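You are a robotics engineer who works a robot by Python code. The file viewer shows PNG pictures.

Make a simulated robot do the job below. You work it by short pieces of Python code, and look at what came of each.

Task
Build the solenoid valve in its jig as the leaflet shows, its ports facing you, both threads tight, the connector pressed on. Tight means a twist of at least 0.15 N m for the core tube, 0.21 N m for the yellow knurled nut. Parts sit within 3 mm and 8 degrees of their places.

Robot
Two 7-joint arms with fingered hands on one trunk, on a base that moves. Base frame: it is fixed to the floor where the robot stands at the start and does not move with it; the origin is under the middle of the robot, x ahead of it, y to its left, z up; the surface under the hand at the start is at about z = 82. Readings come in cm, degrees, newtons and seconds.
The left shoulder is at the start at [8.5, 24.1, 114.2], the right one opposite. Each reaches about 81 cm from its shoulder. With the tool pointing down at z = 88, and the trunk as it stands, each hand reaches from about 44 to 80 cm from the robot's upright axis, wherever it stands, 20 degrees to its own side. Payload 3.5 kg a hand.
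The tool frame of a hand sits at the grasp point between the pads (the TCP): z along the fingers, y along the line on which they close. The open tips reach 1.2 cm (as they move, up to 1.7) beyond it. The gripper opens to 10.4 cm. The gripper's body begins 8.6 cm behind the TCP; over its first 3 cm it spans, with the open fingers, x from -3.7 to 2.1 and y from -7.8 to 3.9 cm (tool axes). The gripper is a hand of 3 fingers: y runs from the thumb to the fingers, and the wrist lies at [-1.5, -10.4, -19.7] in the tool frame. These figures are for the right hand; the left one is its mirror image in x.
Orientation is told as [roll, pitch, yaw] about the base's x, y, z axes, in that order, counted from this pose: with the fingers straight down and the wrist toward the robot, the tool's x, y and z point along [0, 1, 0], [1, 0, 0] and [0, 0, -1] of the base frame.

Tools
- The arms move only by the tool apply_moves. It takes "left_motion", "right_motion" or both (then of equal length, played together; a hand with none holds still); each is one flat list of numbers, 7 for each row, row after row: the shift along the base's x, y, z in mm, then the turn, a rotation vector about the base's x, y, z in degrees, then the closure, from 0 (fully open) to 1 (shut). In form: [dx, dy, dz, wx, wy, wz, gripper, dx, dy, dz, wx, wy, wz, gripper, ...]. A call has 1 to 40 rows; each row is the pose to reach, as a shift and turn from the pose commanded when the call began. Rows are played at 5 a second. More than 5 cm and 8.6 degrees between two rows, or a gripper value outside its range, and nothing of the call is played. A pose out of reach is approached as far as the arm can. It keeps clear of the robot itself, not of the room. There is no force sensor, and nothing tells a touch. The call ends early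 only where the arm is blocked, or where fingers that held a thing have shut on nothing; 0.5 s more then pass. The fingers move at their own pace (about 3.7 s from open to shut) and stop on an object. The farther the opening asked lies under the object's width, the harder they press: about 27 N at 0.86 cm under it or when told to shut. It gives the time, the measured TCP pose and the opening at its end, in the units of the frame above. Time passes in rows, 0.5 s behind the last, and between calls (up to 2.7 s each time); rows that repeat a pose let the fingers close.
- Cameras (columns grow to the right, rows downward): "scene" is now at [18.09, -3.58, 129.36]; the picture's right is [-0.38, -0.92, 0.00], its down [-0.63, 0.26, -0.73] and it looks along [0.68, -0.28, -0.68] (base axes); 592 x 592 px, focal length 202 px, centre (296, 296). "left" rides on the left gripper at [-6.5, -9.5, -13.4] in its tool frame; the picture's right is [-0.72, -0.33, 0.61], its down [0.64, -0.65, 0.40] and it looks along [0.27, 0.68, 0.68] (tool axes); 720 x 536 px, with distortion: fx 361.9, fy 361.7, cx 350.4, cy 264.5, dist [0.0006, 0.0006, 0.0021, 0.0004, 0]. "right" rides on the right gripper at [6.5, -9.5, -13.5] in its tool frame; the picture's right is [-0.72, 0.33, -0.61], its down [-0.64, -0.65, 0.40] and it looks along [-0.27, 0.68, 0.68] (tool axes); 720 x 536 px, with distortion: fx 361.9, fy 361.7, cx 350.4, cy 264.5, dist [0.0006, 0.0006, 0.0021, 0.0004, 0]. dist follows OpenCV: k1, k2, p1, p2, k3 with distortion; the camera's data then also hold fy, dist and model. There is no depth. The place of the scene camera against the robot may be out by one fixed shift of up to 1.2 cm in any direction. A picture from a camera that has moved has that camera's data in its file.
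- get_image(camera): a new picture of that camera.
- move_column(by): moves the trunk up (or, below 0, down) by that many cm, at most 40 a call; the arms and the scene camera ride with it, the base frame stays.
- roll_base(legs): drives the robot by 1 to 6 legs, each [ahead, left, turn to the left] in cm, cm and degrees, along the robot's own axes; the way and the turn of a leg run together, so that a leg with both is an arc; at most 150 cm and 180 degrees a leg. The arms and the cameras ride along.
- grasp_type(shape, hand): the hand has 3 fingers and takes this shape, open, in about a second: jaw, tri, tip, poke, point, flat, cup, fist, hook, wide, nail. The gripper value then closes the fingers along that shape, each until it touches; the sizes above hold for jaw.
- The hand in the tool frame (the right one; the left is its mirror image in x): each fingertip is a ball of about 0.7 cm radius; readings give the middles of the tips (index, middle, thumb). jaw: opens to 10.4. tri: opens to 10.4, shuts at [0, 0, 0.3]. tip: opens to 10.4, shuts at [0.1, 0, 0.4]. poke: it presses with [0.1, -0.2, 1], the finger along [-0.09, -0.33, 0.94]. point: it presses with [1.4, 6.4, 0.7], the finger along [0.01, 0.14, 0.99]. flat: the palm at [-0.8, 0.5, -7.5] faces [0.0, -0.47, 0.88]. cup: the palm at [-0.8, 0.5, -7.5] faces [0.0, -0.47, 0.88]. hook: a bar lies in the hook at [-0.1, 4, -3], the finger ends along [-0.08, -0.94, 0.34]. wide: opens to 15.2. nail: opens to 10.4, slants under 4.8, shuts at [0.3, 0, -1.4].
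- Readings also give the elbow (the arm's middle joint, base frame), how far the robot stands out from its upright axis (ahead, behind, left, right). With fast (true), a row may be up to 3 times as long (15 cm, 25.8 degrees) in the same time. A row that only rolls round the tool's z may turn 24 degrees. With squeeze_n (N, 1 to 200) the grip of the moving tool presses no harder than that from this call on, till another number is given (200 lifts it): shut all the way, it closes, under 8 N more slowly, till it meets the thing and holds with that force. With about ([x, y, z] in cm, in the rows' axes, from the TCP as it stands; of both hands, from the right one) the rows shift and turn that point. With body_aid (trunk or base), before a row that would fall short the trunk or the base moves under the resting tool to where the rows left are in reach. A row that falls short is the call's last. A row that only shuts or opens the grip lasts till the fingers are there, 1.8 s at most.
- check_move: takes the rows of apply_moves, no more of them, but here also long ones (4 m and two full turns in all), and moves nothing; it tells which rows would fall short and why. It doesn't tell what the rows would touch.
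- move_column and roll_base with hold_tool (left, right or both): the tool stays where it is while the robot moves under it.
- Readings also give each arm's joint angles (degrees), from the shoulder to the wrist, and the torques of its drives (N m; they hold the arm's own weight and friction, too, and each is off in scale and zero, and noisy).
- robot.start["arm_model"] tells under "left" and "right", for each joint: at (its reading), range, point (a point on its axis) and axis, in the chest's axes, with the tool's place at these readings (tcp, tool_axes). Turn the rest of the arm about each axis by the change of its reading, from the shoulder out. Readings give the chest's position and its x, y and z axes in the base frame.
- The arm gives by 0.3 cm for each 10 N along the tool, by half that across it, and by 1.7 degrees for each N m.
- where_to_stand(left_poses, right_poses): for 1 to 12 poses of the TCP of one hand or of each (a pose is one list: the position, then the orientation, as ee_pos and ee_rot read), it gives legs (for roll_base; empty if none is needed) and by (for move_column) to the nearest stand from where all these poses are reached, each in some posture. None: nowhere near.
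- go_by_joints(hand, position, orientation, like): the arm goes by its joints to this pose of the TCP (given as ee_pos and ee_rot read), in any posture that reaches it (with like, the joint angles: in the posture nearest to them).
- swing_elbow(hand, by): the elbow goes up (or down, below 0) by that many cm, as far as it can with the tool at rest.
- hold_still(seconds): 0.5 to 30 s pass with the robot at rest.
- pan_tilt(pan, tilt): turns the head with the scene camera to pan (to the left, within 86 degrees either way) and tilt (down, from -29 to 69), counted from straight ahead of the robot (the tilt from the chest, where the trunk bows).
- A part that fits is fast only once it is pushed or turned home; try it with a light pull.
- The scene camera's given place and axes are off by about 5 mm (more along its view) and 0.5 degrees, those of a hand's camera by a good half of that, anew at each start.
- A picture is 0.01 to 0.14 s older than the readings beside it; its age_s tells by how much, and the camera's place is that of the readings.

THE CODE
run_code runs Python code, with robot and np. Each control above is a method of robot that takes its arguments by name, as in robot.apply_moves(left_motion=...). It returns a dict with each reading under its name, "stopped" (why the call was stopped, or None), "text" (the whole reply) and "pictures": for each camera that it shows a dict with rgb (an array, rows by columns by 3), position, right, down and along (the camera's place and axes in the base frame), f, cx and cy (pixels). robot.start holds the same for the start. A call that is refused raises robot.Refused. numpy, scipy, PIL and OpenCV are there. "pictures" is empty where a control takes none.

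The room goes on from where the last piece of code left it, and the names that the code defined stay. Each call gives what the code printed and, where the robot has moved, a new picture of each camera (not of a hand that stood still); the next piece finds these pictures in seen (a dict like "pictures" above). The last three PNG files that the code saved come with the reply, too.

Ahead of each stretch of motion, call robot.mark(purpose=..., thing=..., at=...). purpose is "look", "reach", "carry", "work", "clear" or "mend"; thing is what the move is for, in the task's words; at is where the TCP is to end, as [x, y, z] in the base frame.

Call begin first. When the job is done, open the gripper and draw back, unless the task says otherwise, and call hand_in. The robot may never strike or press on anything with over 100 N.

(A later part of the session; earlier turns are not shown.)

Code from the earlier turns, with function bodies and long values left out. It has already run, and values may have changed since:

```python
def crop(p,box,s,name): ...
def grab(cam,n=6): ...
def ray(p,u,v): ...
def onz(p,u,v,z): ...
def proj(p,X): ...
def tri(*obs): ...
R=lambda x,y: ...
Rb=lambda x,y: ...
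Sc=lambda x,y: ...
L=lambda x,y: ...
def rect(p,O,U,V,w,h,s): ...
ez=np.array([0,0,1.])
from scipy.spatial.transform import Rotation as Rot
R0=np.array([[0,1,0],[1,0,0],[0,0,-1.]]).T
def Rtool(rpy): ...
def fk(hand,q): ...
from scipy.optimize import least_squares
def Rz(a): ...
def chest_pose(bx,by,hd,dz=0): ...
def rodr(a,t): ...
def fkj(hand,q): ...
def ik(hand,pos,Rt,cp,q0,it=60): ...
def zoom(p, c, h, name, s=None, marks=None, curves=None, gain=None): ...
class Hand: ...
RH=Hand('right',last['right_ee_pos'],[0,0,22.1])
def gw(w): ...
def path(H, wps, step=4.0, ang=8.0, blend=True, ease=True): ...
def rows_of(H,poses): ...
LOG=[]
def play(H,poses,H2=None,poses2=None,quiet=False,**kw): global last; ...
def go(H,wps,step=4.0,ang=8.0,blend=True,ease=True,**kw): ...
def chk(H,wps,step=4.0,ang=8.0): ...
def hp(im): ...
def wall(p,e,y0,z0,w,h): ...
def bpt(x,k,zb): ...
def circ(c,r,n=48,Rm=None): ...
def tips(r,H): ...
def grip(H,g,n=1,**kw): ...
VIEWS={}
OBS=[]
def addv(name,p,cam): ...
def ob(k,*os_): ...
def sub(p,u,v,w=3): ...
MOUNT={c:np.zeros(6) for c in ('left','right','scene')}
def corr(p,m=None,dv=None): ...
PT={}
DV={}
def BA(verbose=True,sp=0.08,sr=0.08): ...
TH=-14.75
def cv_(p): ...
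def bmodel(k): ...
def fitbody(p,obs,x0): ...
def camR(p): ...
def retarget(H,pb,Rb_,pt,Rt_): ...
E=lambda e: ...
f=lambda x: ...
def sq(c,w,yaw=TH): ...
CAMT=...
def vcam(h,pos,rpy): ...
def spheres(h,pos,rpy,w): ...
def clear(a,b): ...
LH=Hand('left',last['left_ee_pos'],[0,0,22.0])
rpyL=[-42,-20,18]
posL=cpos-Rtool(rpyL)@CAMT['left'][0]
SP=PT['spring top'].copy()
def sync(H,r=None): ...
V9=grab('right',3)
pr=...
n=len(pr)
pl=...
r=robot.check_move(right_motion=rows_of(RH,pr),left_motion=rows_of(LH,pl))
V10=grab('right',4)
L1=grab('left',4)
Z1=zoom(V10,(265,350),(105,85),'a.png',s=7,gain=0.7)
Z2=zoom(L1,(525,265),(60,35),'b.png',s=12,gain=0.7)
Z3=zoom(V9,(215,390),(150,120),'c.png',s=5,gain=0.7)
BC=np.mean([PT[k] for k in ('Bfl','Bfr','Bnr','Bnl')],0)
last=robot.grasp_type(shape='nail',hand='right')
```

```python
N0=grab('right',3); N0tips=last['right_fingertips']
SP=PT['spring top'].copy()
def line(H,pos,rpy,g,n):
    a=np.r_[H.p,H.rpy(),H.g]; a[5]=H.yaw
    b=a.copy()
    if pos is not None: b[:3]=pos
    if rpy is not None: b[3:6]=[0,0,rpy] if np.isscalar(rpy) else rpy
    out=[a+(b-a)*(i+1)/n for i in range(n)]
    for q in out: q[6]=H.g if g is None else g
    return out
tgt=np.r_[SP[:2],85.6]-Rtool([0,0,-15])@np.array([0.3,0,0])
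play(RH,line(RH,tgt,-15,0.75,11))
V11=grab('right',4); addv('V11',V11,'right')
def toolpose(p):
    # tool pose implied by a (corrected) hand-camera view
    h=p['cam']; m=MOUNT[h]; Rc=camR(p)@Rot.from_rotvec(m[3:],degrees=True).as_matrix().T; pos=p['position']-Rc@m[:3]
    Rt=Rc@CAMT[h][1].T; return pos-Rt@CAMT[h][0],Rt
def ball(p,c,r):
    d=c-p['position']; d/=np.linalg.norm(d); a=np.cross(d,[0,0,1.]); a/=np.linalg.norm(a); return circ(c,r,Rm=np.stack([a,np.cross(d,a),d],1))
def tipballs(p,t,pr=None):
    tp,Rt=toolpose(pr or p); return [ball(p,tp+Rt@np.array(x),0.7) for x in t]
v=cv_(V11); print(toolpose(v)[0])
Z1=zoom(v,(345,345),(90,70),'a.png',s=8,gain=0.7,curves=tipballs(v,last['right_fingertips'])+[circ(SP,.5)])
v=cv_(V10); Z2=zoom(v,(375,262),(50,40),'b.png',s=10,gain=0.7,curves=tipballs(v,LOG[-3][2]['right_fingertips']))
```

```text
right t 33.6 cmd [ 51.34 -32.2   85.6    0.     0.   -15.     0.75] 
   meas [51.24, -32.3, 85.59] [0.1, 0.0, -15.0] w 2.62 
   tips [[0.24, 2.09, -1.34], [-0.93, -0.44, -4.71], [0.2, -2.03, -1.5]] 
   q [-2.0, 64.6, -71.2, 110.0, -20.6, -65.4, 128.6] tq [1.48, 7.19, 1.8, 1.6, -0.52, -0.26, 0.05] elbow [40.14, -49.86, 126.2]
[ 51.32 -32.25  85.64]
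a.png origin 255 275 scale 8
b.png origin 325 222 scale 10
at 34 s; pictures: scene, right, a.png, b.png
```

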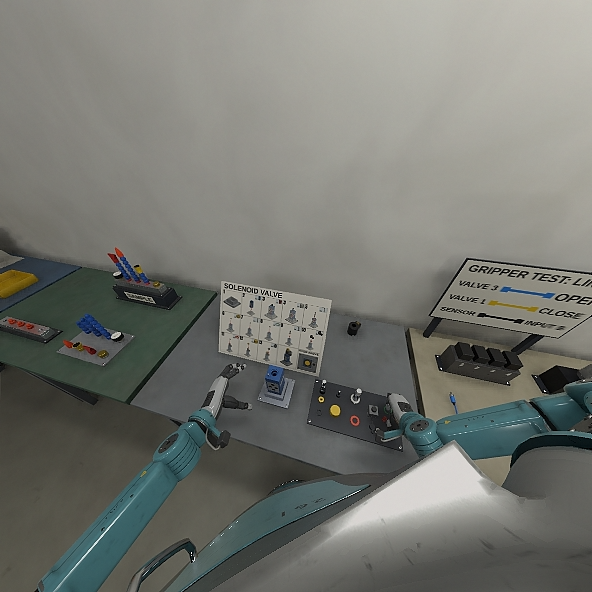

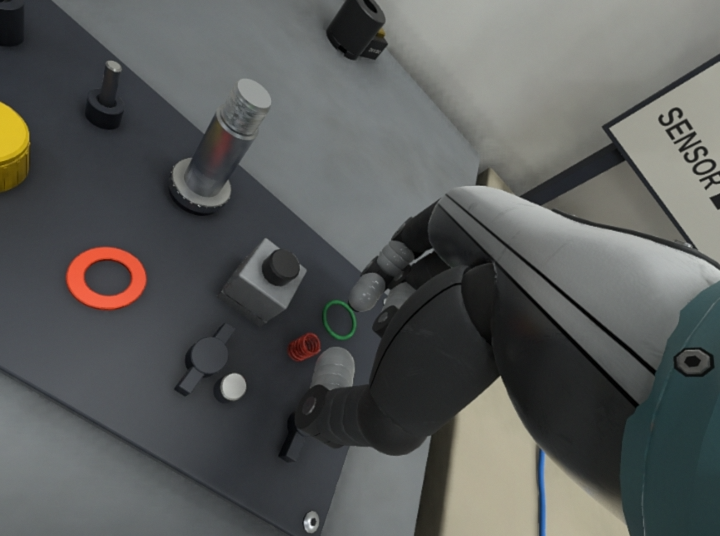

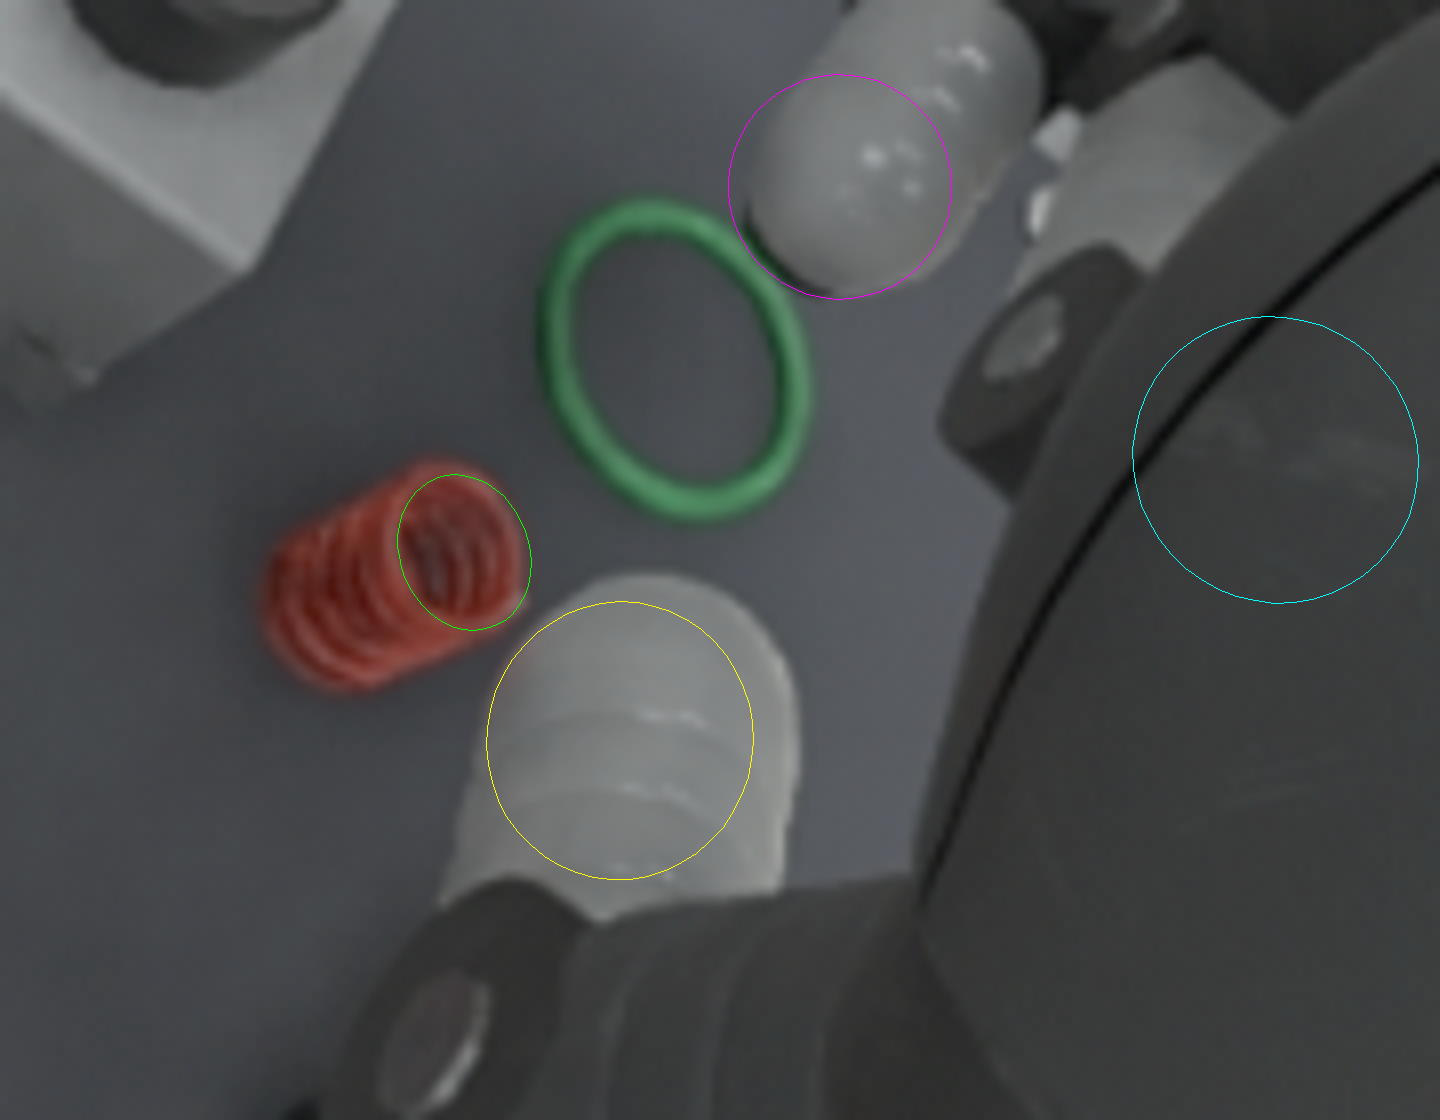

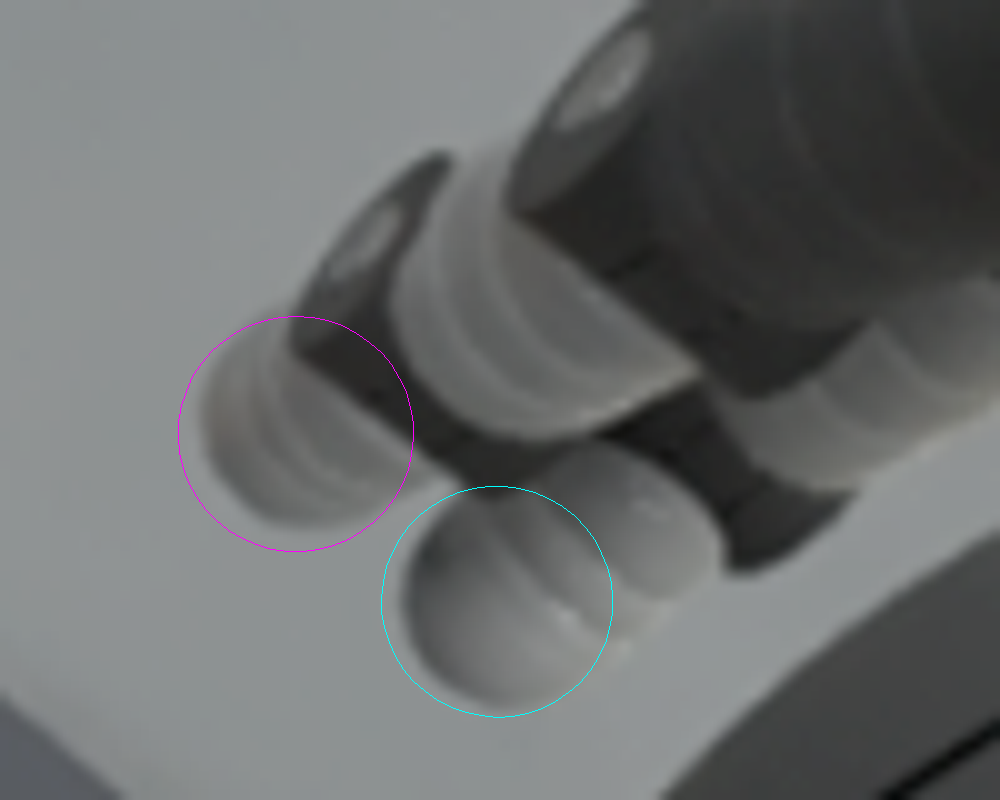

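```python
TIPO=[(last['right_fingertips'][0],Z1(858,184)[1:]),(last['right_fingertips'][2],Z1(648,722)[1:]),(LOG[-3][2]['right_fingertips'][0],Z2(312,415)[1:]),(LOG[-3][2]['right_fingertips'][1],Z2(518,597)[1:])]
ob('spring top',Z1(450,546)); ob('oring',Z1(675,360))
for k,uv in {'tube top':(254.3,94),'pin top':(113.7,67.3),'red washer':(106,277.5),'white':(233,386.3),'conn top':(283.8,264.5),'screw near right':(311.3,521.3)}.items(): ob(k,(V11,*uv))
OBS[:]=[o for o in OBS if not(o[0]=='leaflet corner' and o[1] in('V10','V5','Aleft'))]
def BA(verbose=False,sp=0.1,sr=0.12):
    keys=sorted({k for k,*_ in OBS if sum(o[0]==k for o in OBS)>=2}); vn=sorted({o[1] for o in OBS}); cams=list(MOUNT)
    X0=[PT[k] if k in PT else tri(*[(corr(VIEWS[n]),u,v) for kk,n,u,v in OBS if kk==k])[0] for k in keys]
    x0=np.r_[np.concatenate([MOUNT[c] for c in cams]),np.concatenate([DV.get(n,np.zeros(6)) for n in vn]),np.ravel(X0)]
    per={n:([keys.index(o[0]) for o in OBS if o[1]==n and o[0] in keys],np.array([o[2:] for o in OBS if o[1]==n and o[0] in keys])) for n in vn}
    v0=vcam('right',[0,0,0],[0,0,0]); TX=np.array([t[0] for t in TIPO])@R0.T; TU=np.array([t[1] for t in TIPO])
    def f(x):
        M=x[:18].reshape(3,6); D=x[18:18+6*len(vn)].reshape(-1,6); X=x[18+6*len(vn):].reshape(-1,3); res=[]
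        for i,n in enumerate(vn):
            p=VIEWS[n]; q=corr(p,M[cams.index(p['cam'])],D[i]); res.append(((proj(q,X[per[n][0]])-per[n][1])/0.4).ravel())
        res.append(((proj(corr(v0,M[1]),TX)-TU)/1.3).ravel())
        res.append((M/np.array([[.3]*6,[.3]*6,[.8]*3+[.5]*3])).ravel()); res.append((D/np.array([sp]*3+[sr]*3)).ravel())
        return np.concatenate(res)
    s=least_squares(f,x0,loss='soft_l1',f_scale=2.0); x=s.x
    sd=np.sqrt(np.diag(np.linalg.inv(s.jac.T@s.jac)))
    for i,c in enumerate(cams): MOUNT[c]=x[6*i:6*i+6]; print(c,MOUNT[c],'+-',sd[6*i:6*i+6])
    for i,n in enumerate(vn): DV[n]=x[18+6*i:24+6*i]
    for i,k in enumerate(keys): PT[k]=x[18+6*len(vn)+3*i:][:3]
    for k,n,u,v in OBS:
        if k in keys:
            e=proj(corr(VIEWS[n],None,DV[n]),PT[k])[0]-(u,v)
            if np.hypot(*e)>1.1: print('  resid',k,n,e)
    print('tip res',(proj(corr(v0),TX)-TU).round(1).tolist())
BA(); print({n:DV[n].round(2).tolist() for n in DV})
for k in ('spring top','oring','white','red washer','brass','screw near right','screw far right','stand','Bnl'): print(k,PT[k])
v=cv_(V11); tp,Rt=toolpose(v); print('tool',tp,Rot.from_matrix(Rt@R0.T).as_euler('xyz',degrees=True),'spring in tool',Rt.T@(PT['spring top']-tp))
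SP=PT['spring top'];W=PT['white']
zoom(v,(270,360),(75,55),'a.png',s=9,gain=0.7,curves=[circ(SP,.55),circ(SP-ez*1.5,.55),circ(W,.6),circ(W-ez*1.0,.6)]);
```

```text
left [-0.31  0.28  0.25 -0.16  0.2  -0.  ] +- [0.12 0.12 0.11 0.14 0.13 0.13]
right [ 0.33 -0.13 -0.33  0.46 -0.19  0.16] +- [0.05 0.05 0.09 0.11 0.1  0.1 ]
scene [-0.35 -0.08  0.79  0.3  -0.05 -0.05] +- [0.19 0.22 0.15 0.22 0.2  0.14]
  resid jig nl screw V5 [1.61 0.59]
tip res [[0.1, -0.9], [-0.6, 0.8], [0.2, 0.9], [-0.3, -0.6]]
{'Aleft': [0.01, -0.0, 0.03, -0.14, -0.1, 0.06], 'Aright': [0.0, -0.07, 0.04, 0.01, 0.1, -0.02], 'Ascene': [0.01, 0.07, 0.03, 0.08, -0.04, 0.06], 'Bleft': [0.03, 0.0, -0.04, -0.02, -0.01, -0.0], 'Bright': [0.11, -0.04, -0.06, -0.06, -0.04, -0.05], 'Bscene': [0.01, -0.01, -0.04, -0.03, 0.02, -0.01], 'V1': [-0.11, 0.01, 0.02, 0.04, 0.06, 0.14], 'V1s': [0.02, -0.05, 0.0, -0.06, -0.03, -0.05], 'V2': [-0.03, -0.02, 0.2, -0.05, 0.06, 0.23], 'V5': [0.03, 0.03, -0.05, 0.05, -0.2, -0.02], 'V6': [-0.01, 0.05, -0.0, -0.01, 0.04, -0.02], 'V7': [0.02, 0.03, -0.06, 0.03, -0.0, -0.03], 'L1': [-0.03, 0.03, -0.05, 0.17, 0.12, -0.08], 'V10': [-0.02, 0.05, -0.07, 0.17, -0.02, -0.18], 'V9': [-0.03, -0.01, 0.05, -0.04, 0.03, 0.07], 'V11': [-0.01, -0.08, 0.05, -0.02, -0.06, -0.02]}
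spring top [ 51.4  -31.87  84.19]
oring [ 54.2  -34.12  82.89]
white [ 48.36 -28.86  83.64]
red washer [ 51.15 -22.44  82.84]
brass [ 57.46 -12.25  83.44]
screw near right [ 44.16 -34.48  82.79]
screw far right [ 57.17 -37.89  82.75]
stand [ 84.29 -17.06  82.41]
Bnl [59.3   5.98 95.49]
tool [ 51.32 -32.34  85.71] [  0.23   0.08 -15.09] spring in tool [ 0.47 -0.04  1.51]
a.png origin 195 305 scale 9
at 34 s; pictures: a.png
```

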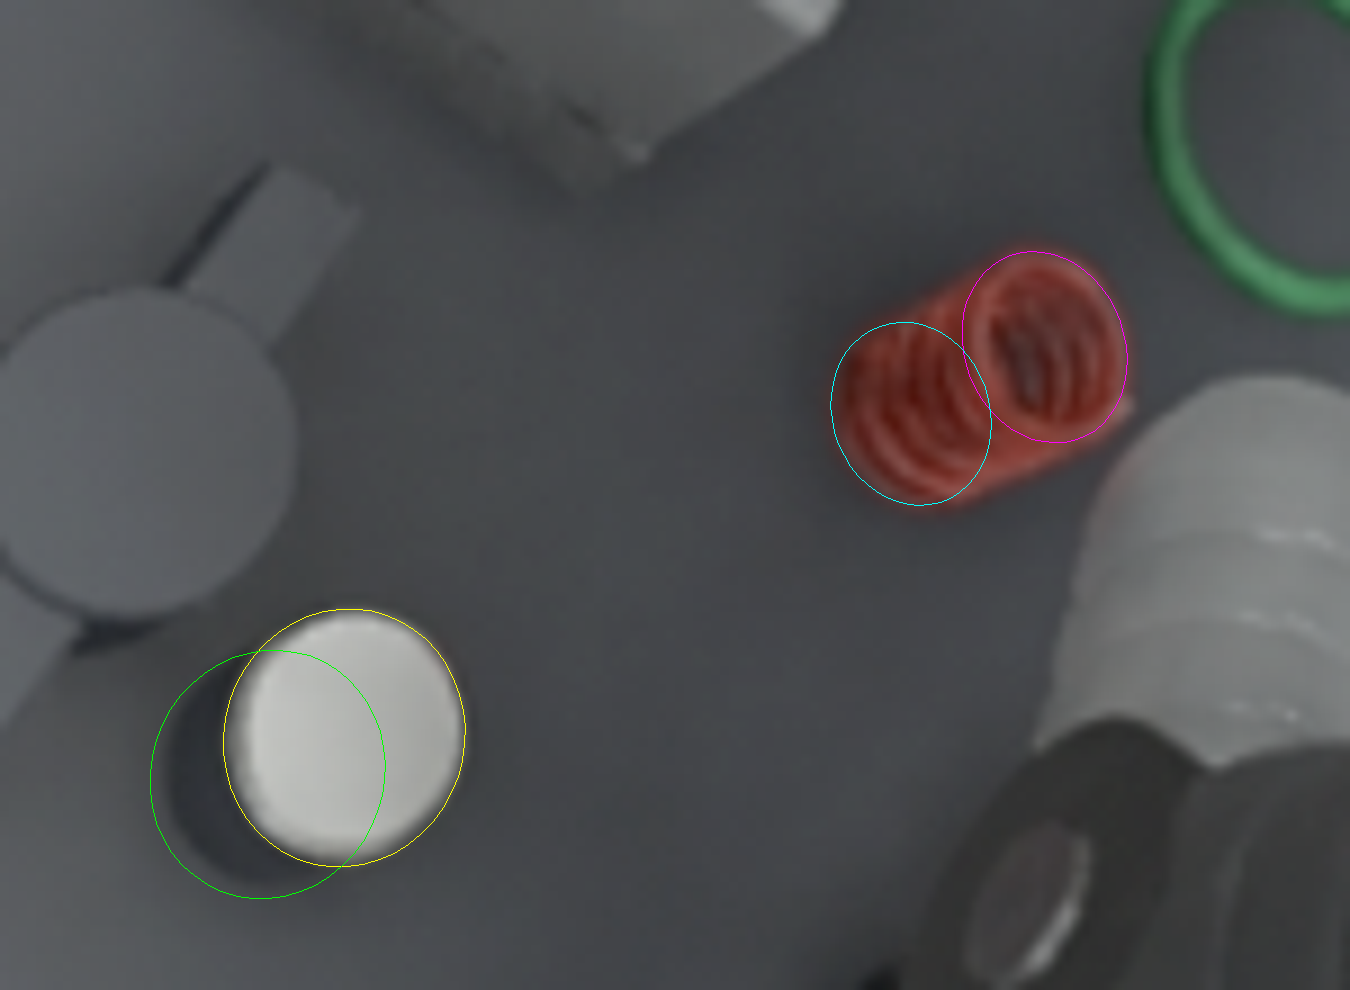

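```python
d=Rt@(np.array([0.47,-0.04,1.51])-np.array([0.27,0.02,-1.75]))
go(RH,[(RH.p+d,None,None)],step=1.3)
V12=grab('right',4); addv('V12',V12,'right'); v=cv_(V12); tp,Rt=toolpose(v); print(tp,Rt.T@(SP-tp))
Z1=zoom(v,(365,335),(60,55),'a.png',s=9,gain=0.7,curves=tipballs(v,last['right_fingertips'])+[circ(tp+Rt@np.array([0.27,0.02,-1.75]),.575),circ(tp+Rt@np.array([0.27,0.02,-0.25]),.575)])
```

```text
right t 34.9 cmd [ 51.33 -31.97  82.34   0.     0.   -15.     0.75] 
   meas [51.37, -31.91, 82.39] [0.2, 0.0, -15.0] w 2.62 
   tips [[0.24, 2.09, -1.34], [-0.93, -0.44, -4.71], [0.2, -2.03, -1.5]] 
   q [-2.0, 59.2, -71.0, 101.8, -22.5, -62.2, 129.2] tq [1.93, 6.74, 1.47, 1.33, -0.54, -0.33, 0.06] elbow [39.42, -48.78, 123.92]
[ 51.44 -31.9   82.42] [ 0.03 -0.05 -1.78]
a.png origin 305 280 scale 9
at 35 s; pictures: scene, right, a.png
```

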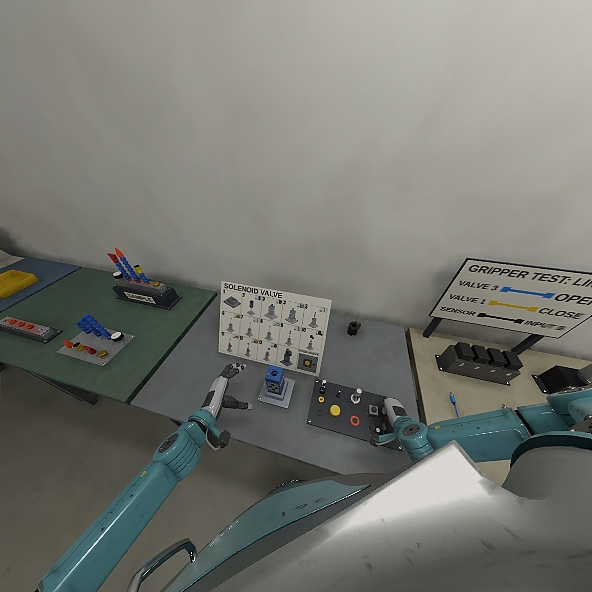

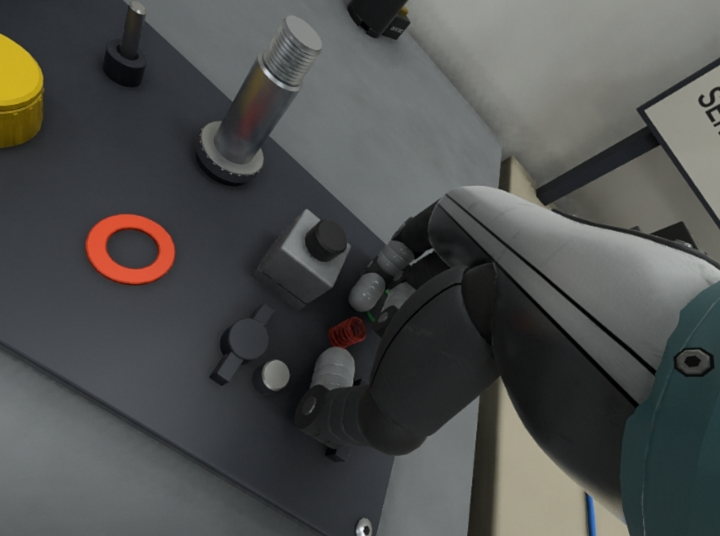

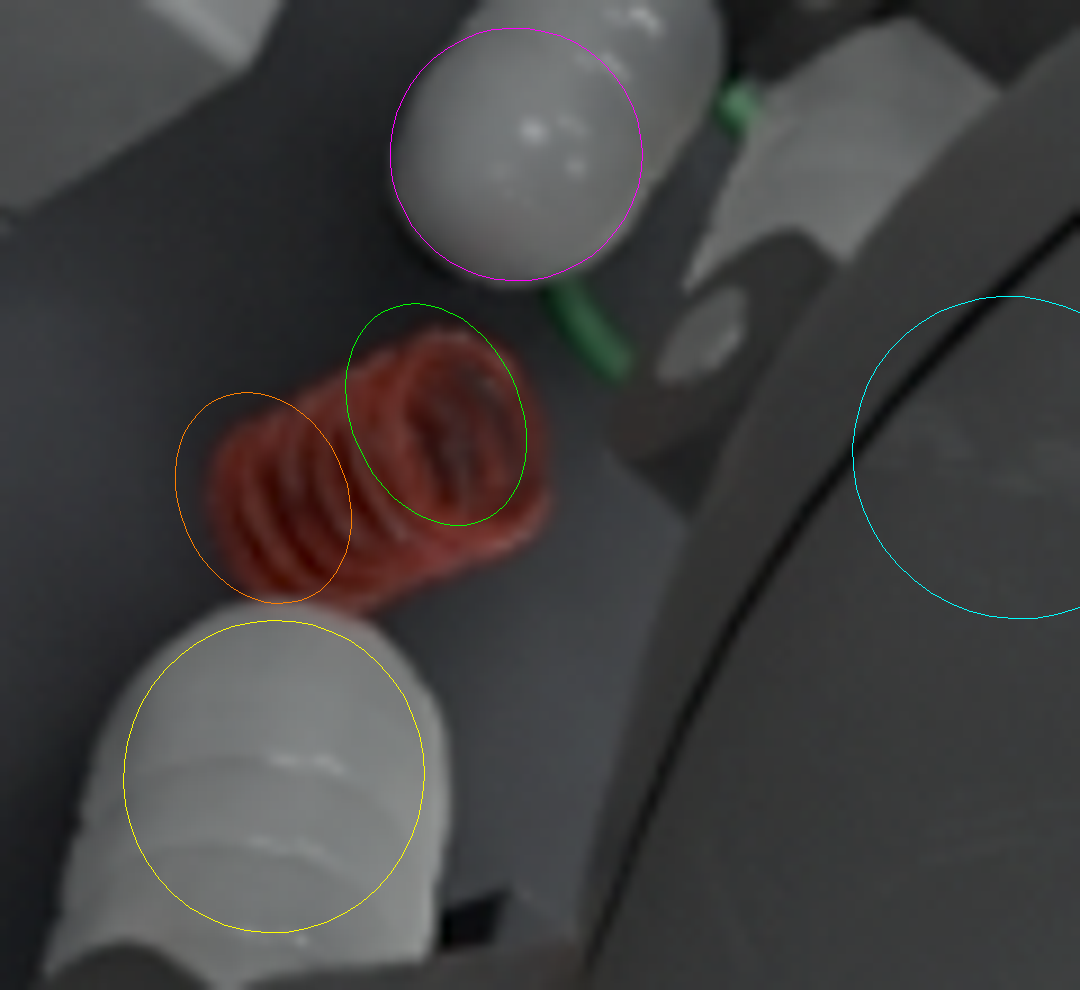

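```python
play(RH,line(RH,RH.p+RH.R@np.array([-0.17,-0.03,0]),None,1.0,1)*2,squeeze_n=5)
V13=grab('right',4); addv('V13',V13,'right'); v=cv_(V13); tp,Rt=toolpose(v); print(tp,Rt.T@(SP-tp))
Z1=zoom(v,(365,335),(60,55),'a.png',s=9,gain=0.7,curves=tipballs(v,last['right_fingertips'])+[circ(tp+Rt@np.array([0.27,0.02,-1.75]),.575),circ(tp+Rt@np.array([0.27,0.02,-0.25]),.575)])
```

```text
right t 35.7 cmd [ 51.26 -32.13  82.34   0.     0.   -15.     1.  ] 
   meas [51.33, -32.23, 82.43] [0.2, 0.0, -15.0] w 1.2 
   tips [[0.25, 1.0, -1.29], [-0.93, -0.44, -4.71], [0.29, -1.49, -1.39]] 
   q [-0.9, 59.7, -72.6, 101.9, -22.5, -62.3, 130.2] tq [1.58, 7.3, 1.71, 1.19, -0.46, -0.28, -0.03] elbow [40.02, -48.42, 124.06]
[ 51.31 -32.11  82.45] [ 0.26  0.02 -1.74]
a.png origin 305 280 scale 9
at 36 s; pictures: scene, right, a.png
```

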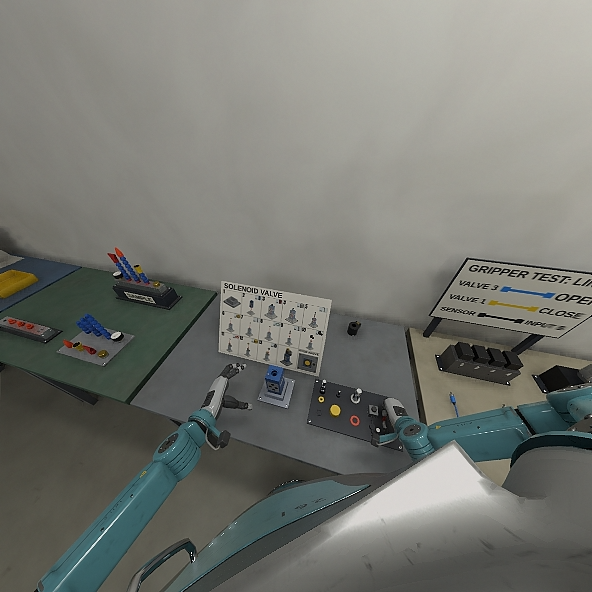

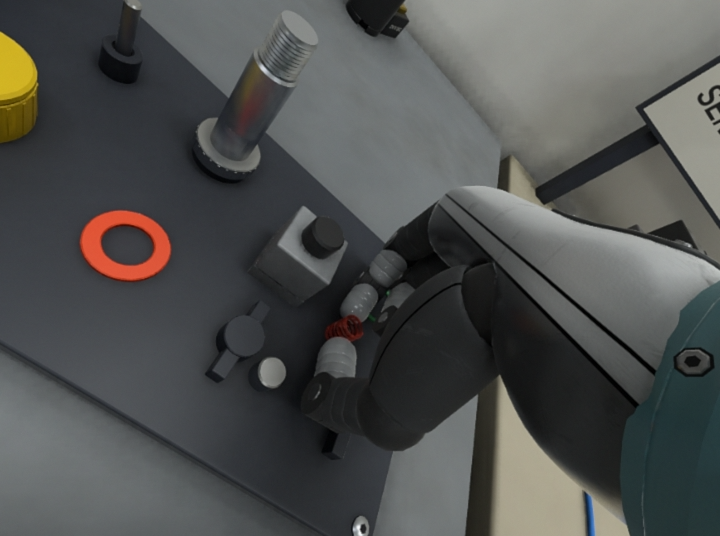

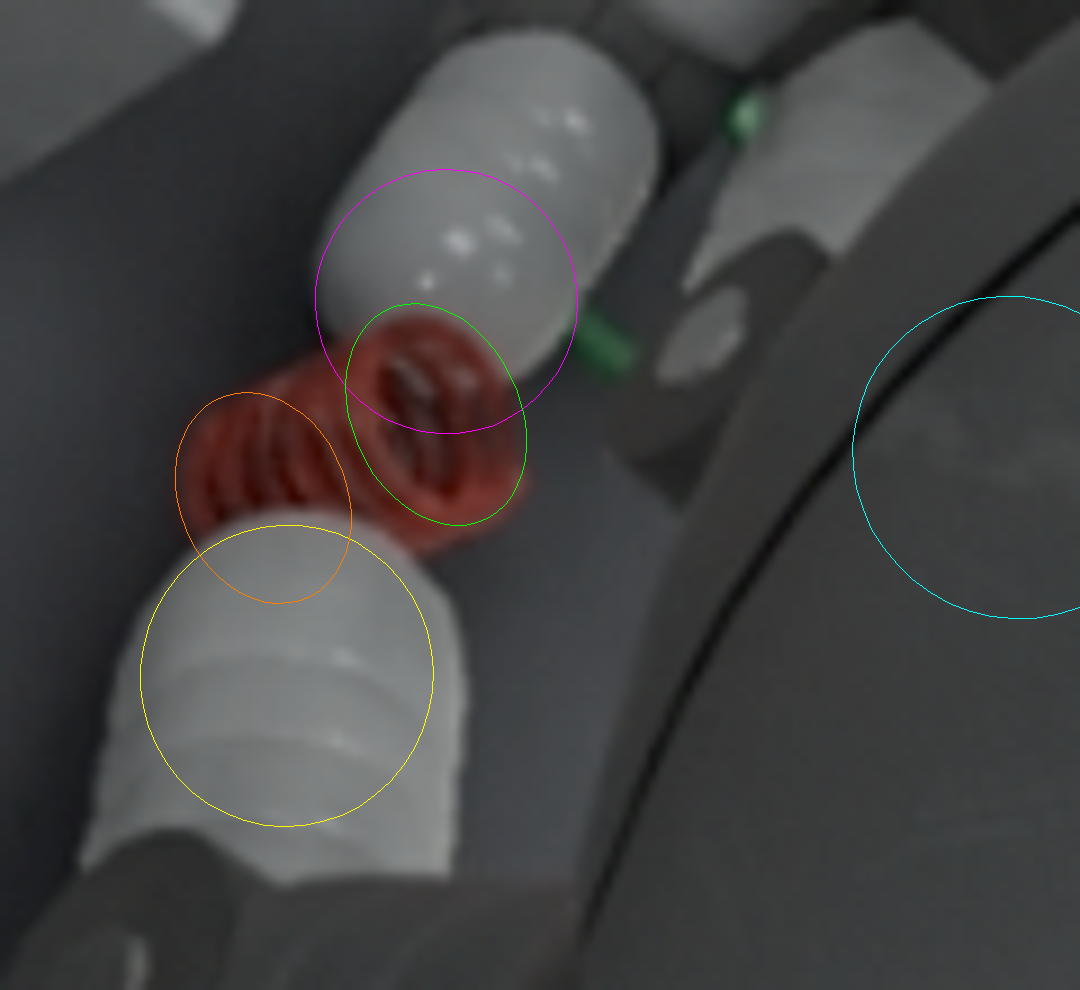

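```python
BC=np.mean([PT[k] for k in ('Bfl','Bfr','Bnr','Bnl')],0); print('BC',BC)
def carry_to(H,pos,yaw,zlift,lift=2.4,rpy=None,zover=1.8):
    rpy=[0,0,yaw] if rpy is None else rpy
    n=int(np.ceil(lift/0.85)); a=line(H,H.p+ez*lift,None,None,n)
    H2=Hand(H.n,a[-1][:3],a[-1][3:6],H.g); H2.yaw=H.yaw
    p0=H2.p; p1=p0+(pos-p0)*0.12; p1[2]=zlift; p2=p0+(pos-p0)*0.88; p2[2]=pos[2]+zover
    e0=a[-1][3:6]; e1=np.array(rpy,float)
    return a+path(H2,[(p1,e0+(e1-e0)*.2,None),(p2,e0+(e1-e0)*.92,None),(pos+ez*zover*.5,e1,None),(pos,e1,None)],step=4.3)
def tryplay(H,ps,**kw):
    r=robot.check_move(**{H.n+'_motion':rows_of(H,ps)})
    if 'every row' not in r['text']: print(r['text']); raise RuntimeError('not in reach')
    return play(H,ps,**kw)
tgt=BC+ez*1.0-Rtool([0,0,60])@np.array([0.27,-0.1,-0.25])
robot.mark(purpose='carry',thing='red spring',at=[float(x) for x in tgt-ez*1.3])
tryplay(RH,carry_to(RH,tgt,60,94))
def both(n=4):
    a=grab('right',n); a['cam']='right'; b=grab('left',n); b['cam']='left'; return a,b
Vr,Vl=both()
LC=cv_(L1)
def lview(b): q=dict(LC); q['rgb']=b['rgb']; return q
v=cv_(Vr); vl=lview(Vl); Bc=[PT[k] for k in ('Bfl','Bfr','Bnr','Bnl','Bpin')]
Z1=zoom(v,(335,340),(85,75),'a.png',s=7,gain=0.7,marks=Bc)
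Z2=zoom(vl,(525,240),(60,50),'b.png',s=11,gain=0.7,marks=Bc,curves=tipballs(vl,last['right_fingertips'],v))
```

```text
BC [60.94  3.2  95.47]
right t 39.2 cmd [61.23  3.15 96.22  0.    0.   60.    1.  ] 
   meas [61.13, 3.29, 96.29] [0.1, 0.1, 59.8] w 0.55 
   tips [[0.35, 0.77, -1.37], [-1.04, -0.36, -5.76], [0.29, -1.29, -1.46]] 
   q [46.5, 36.4, -81.7, 100.0, 29.3, -46.4, 38.0] tq [10.37, 1.44, 5.15, 2.34, -0.37, 0.49, 0.08] elbow [53.53, -33.53, 123.56]
a.png origin 250 265 scale 7
b.png origin 465 190 scale 11
at 39 s; pictures: scene, right, a.png, b.png
```

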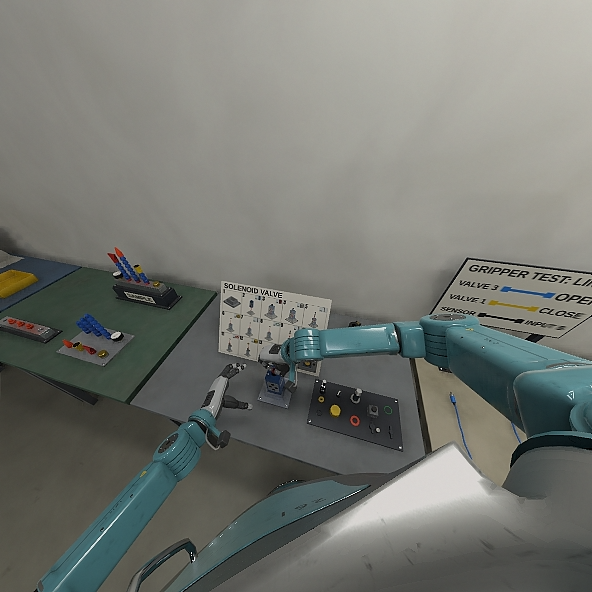

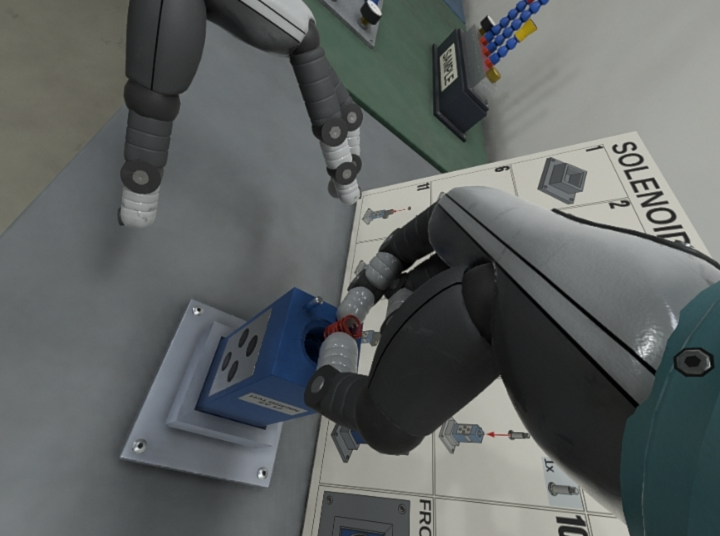

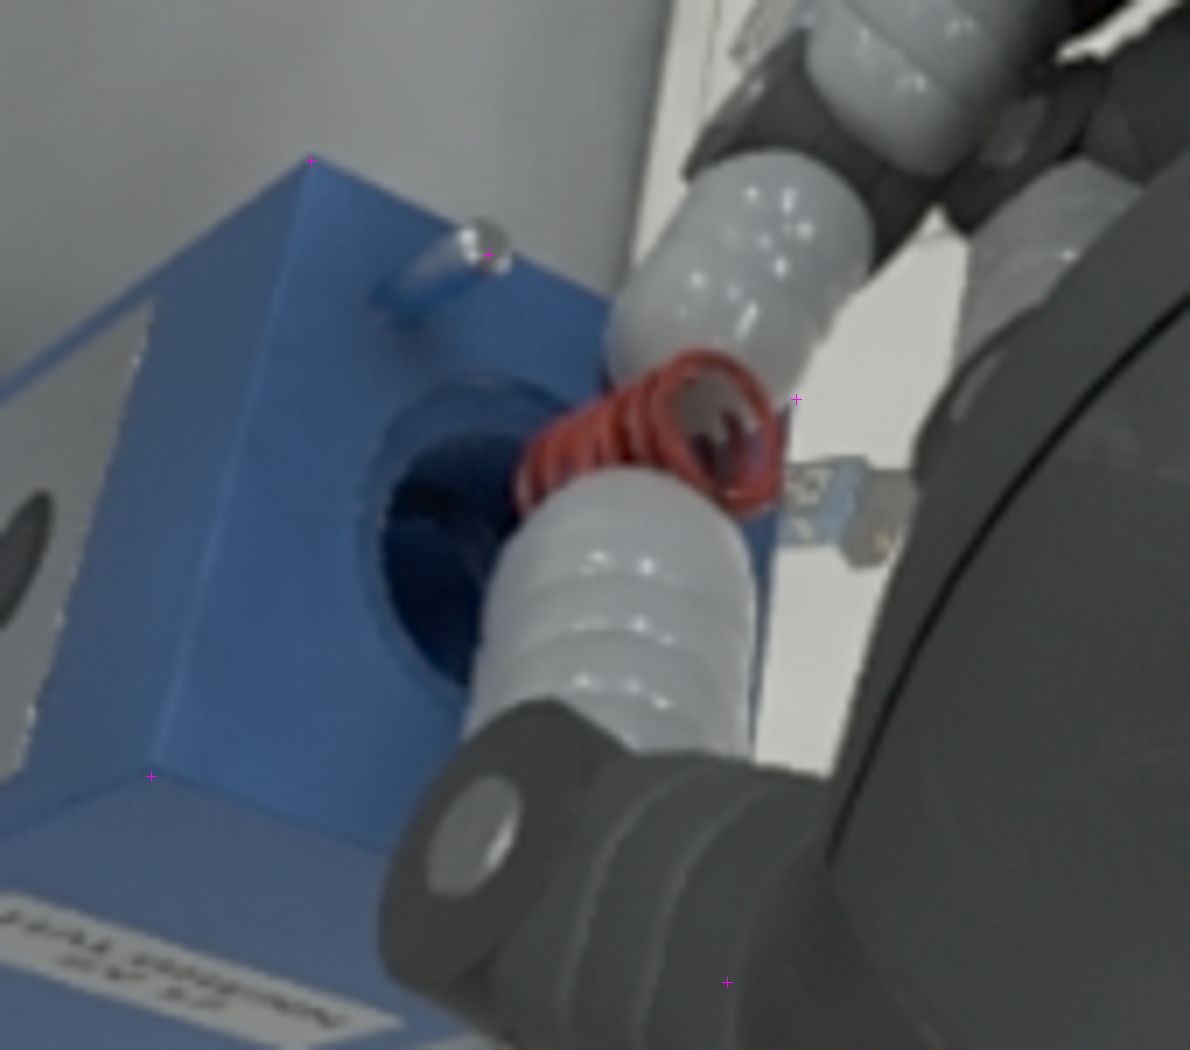

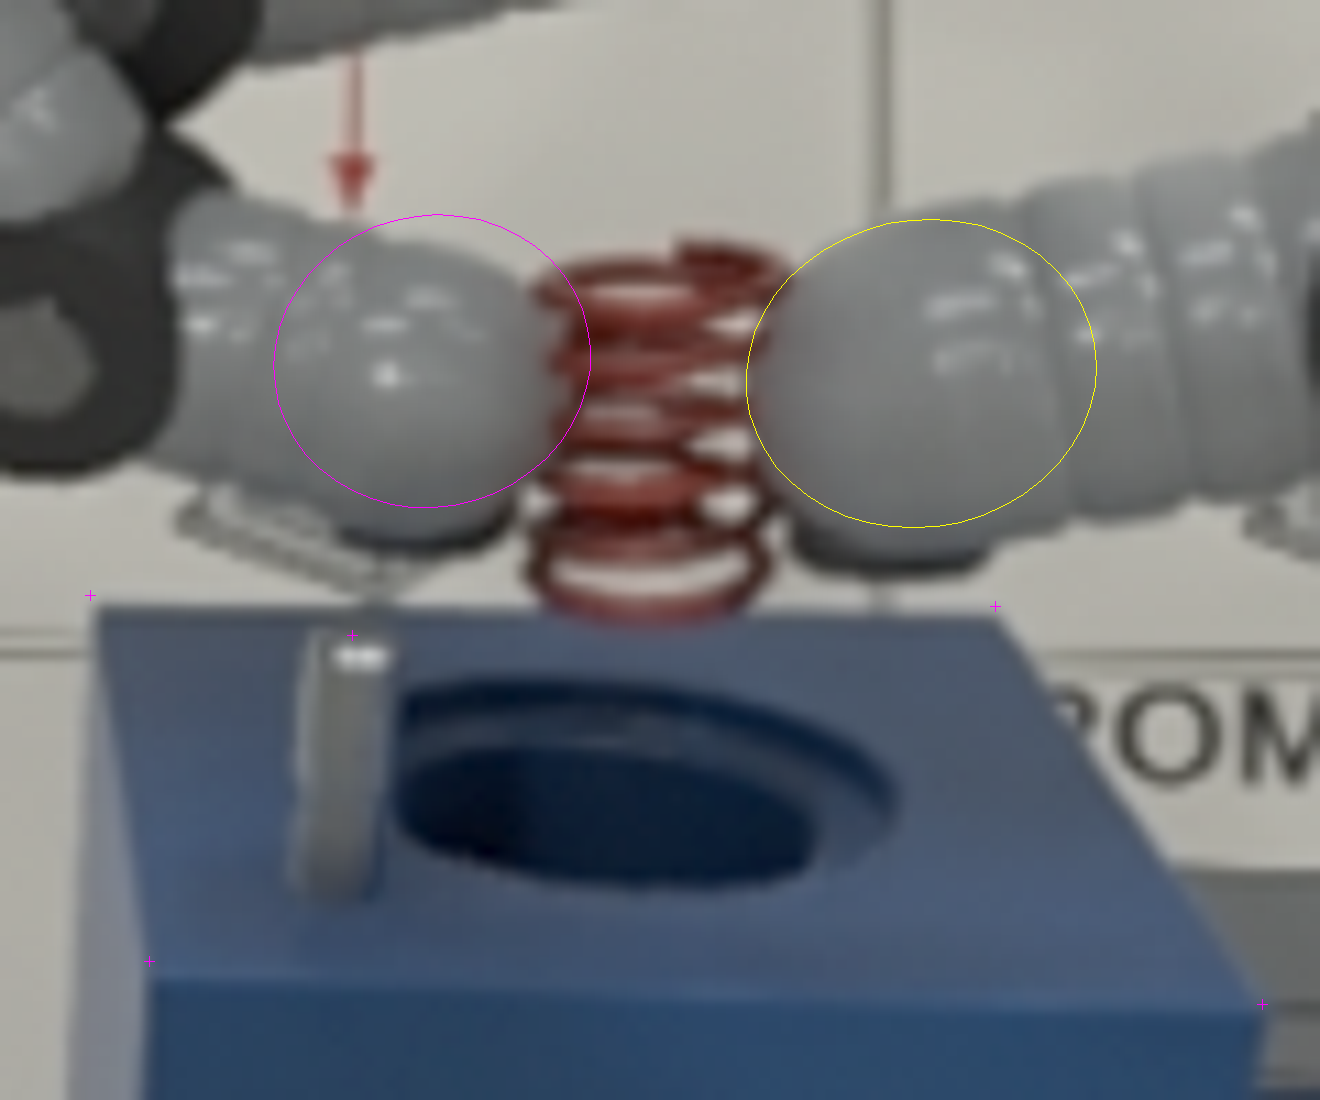

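```python
from scipy.ndimage import map_coordinates as mapc
BWd=np.mean([np.linalg.norm(PT[a]-PT[b]) for a,b in (('Bfl','Bfr'),('Bfr','Bnr'),('Bnr','Bnl'),('Bnl','Bfl'))])
d_=PT['Bfl']-PT['Bnl']+PT['Bfr']-PT['Bnr']+Rz(-90)@(PT['Bfl']-PT['Bfr']+PT['Bnl']-PT['Bnr']); BY=np.degrees(np.arctan2(d_[1],d_[0])); print(BWd,BY)
def bcor(a,b,dz=0): return BC+Rz(BY)@np.array([a*BWd/2,b*BWd/2,dz])
def seg(a,b,n=14): return np.linspace(a,b,n+4)[2:-2]
def body_curves():
    c=[(1,1),(1,-1),(-1,-1),(-1,1)]
    return [seg(bcor(*c[i]),bcor(*c[(i+1)%4])) for i in range(4)]+[seg(bcor(*k),bcor(*k,-5),10) for k in c]
def find_edges(p,curves,rng=2.5,thr=4):
    im=np.asarray(p['rgb']).astype(float); out=[]
    for ci,cv in enumerate(curves):
        uv=proj(p,cv); t=np.gradient(uv,axis=0); t/=np.linalg.norm(t,axis=1)[:,None]; nn=np.stack([-t[:,1],t[:,0]],1)
        ss=np.arange(-rng-1,rng+1.01,0.1)
        for j,(X,q,n_,t_) in enumerate(zip(cv,uv,nn,t)):
            if not(6<q[0]<714 and 6<q[1]<530): continue
            x0,y0=max(0,int(q[0])-12),max(0,int(q[1])-12); sm=im[y0:y0+25,x0:x0+25]
            P=q[None,None]+ss[None,:,None]*n_+np.array([-1,0,1])[:,None,None]*t_
            prof=np.stack([mapc(sm[...,k],[P[...,1]-y0,P[...,0]-x0],order=3,mode='nearest').mean(0) for k in range(3)],1)
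            g=np.linalg.norm(prof[10:]-prof[:-10],axis=1); s_=ss[5:-5]; i=g.argmax()
            if g[i]>thr and 3<i<len(g)-4: out.append((X,q+s_[i]*n_,n_,ci,j))
    return out
def register(p,curves=None,rng=3.0,show=True):
    curves=curves or body_curves(); q=p; dv=np.zeros(6)
    mv=lambda d:dict(p,position=p['position']+d[:3],**{k:Rot.from_rotvec(d[3:],degrees=True).apply(p[k]) for k in('right','down','along')})
    for rg_ in (rng,1.2,0.9):
        E_=find_edges(q,curves,rg_); X=np.array([e[0] for e in E_]); U=np.array([e[1] for e in E_]); N=np.array([e[2] for e in E_])
        f=lambda d:np.r_[((proj(mv(d),X)-U)*N).sum(1)/0.4,d/np.array([.07]*3+[.1]*3)]
        s=least_squares(f,dv,loss='soft_l1',f_scale=0.7); dv=s.x; q=mv(dv)
    if show: print('reg',p['cam'],len(E_),dv,'med px',round(float(np.median(np.abs(s.fun[:-6]))*.4),2))
    return q
vr=register(v); vl=register(lview(Vl))
def bore_curves(): return [circ(BC,1.31),circ(BC-ez*.15,.98)]
def tb(X): return ((np.asarray(X)-BC)@Rz(TH)).round(3)
top=tri((vr,*Z1(716,433)[1:]),(vl,*Z2(668,295)[1:])); print(top,tb(top[0]))
T_=top[0]
Z1=zoom(vr,(330,335),(50,45),'a.png',s=11,gain=0.7,curves=[circ(T_,.575),circ(T_-ez*1.5,.575)]+bore_curves()+body_curves())
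Z2=zoom(vl,(525,240),(60,50),'b.png',s=11,gain=0.7,curves=[circ(T_,.575),circ(T_-ez*1.5,.575)]+bore_curves()+body_curves())
```

```text
4.564697386347892 -14.739152683274868
reg right 63 [-0.01 -0.02 -0.01  0.04  0.06 -0.32] med px 0.17
reg left 81 [ 0.06 -0.    0.11 -0.01  0.2   0.02] med px 0.1
(array([60.75,  3.27, 98.06]), [0.01, 0.01]) [-0.2   0.01  2.59]
a.png origin 280 290 scale 11
b.png origin 465 190 scale 11
at 39 s; pictures: a.png, b.png
```

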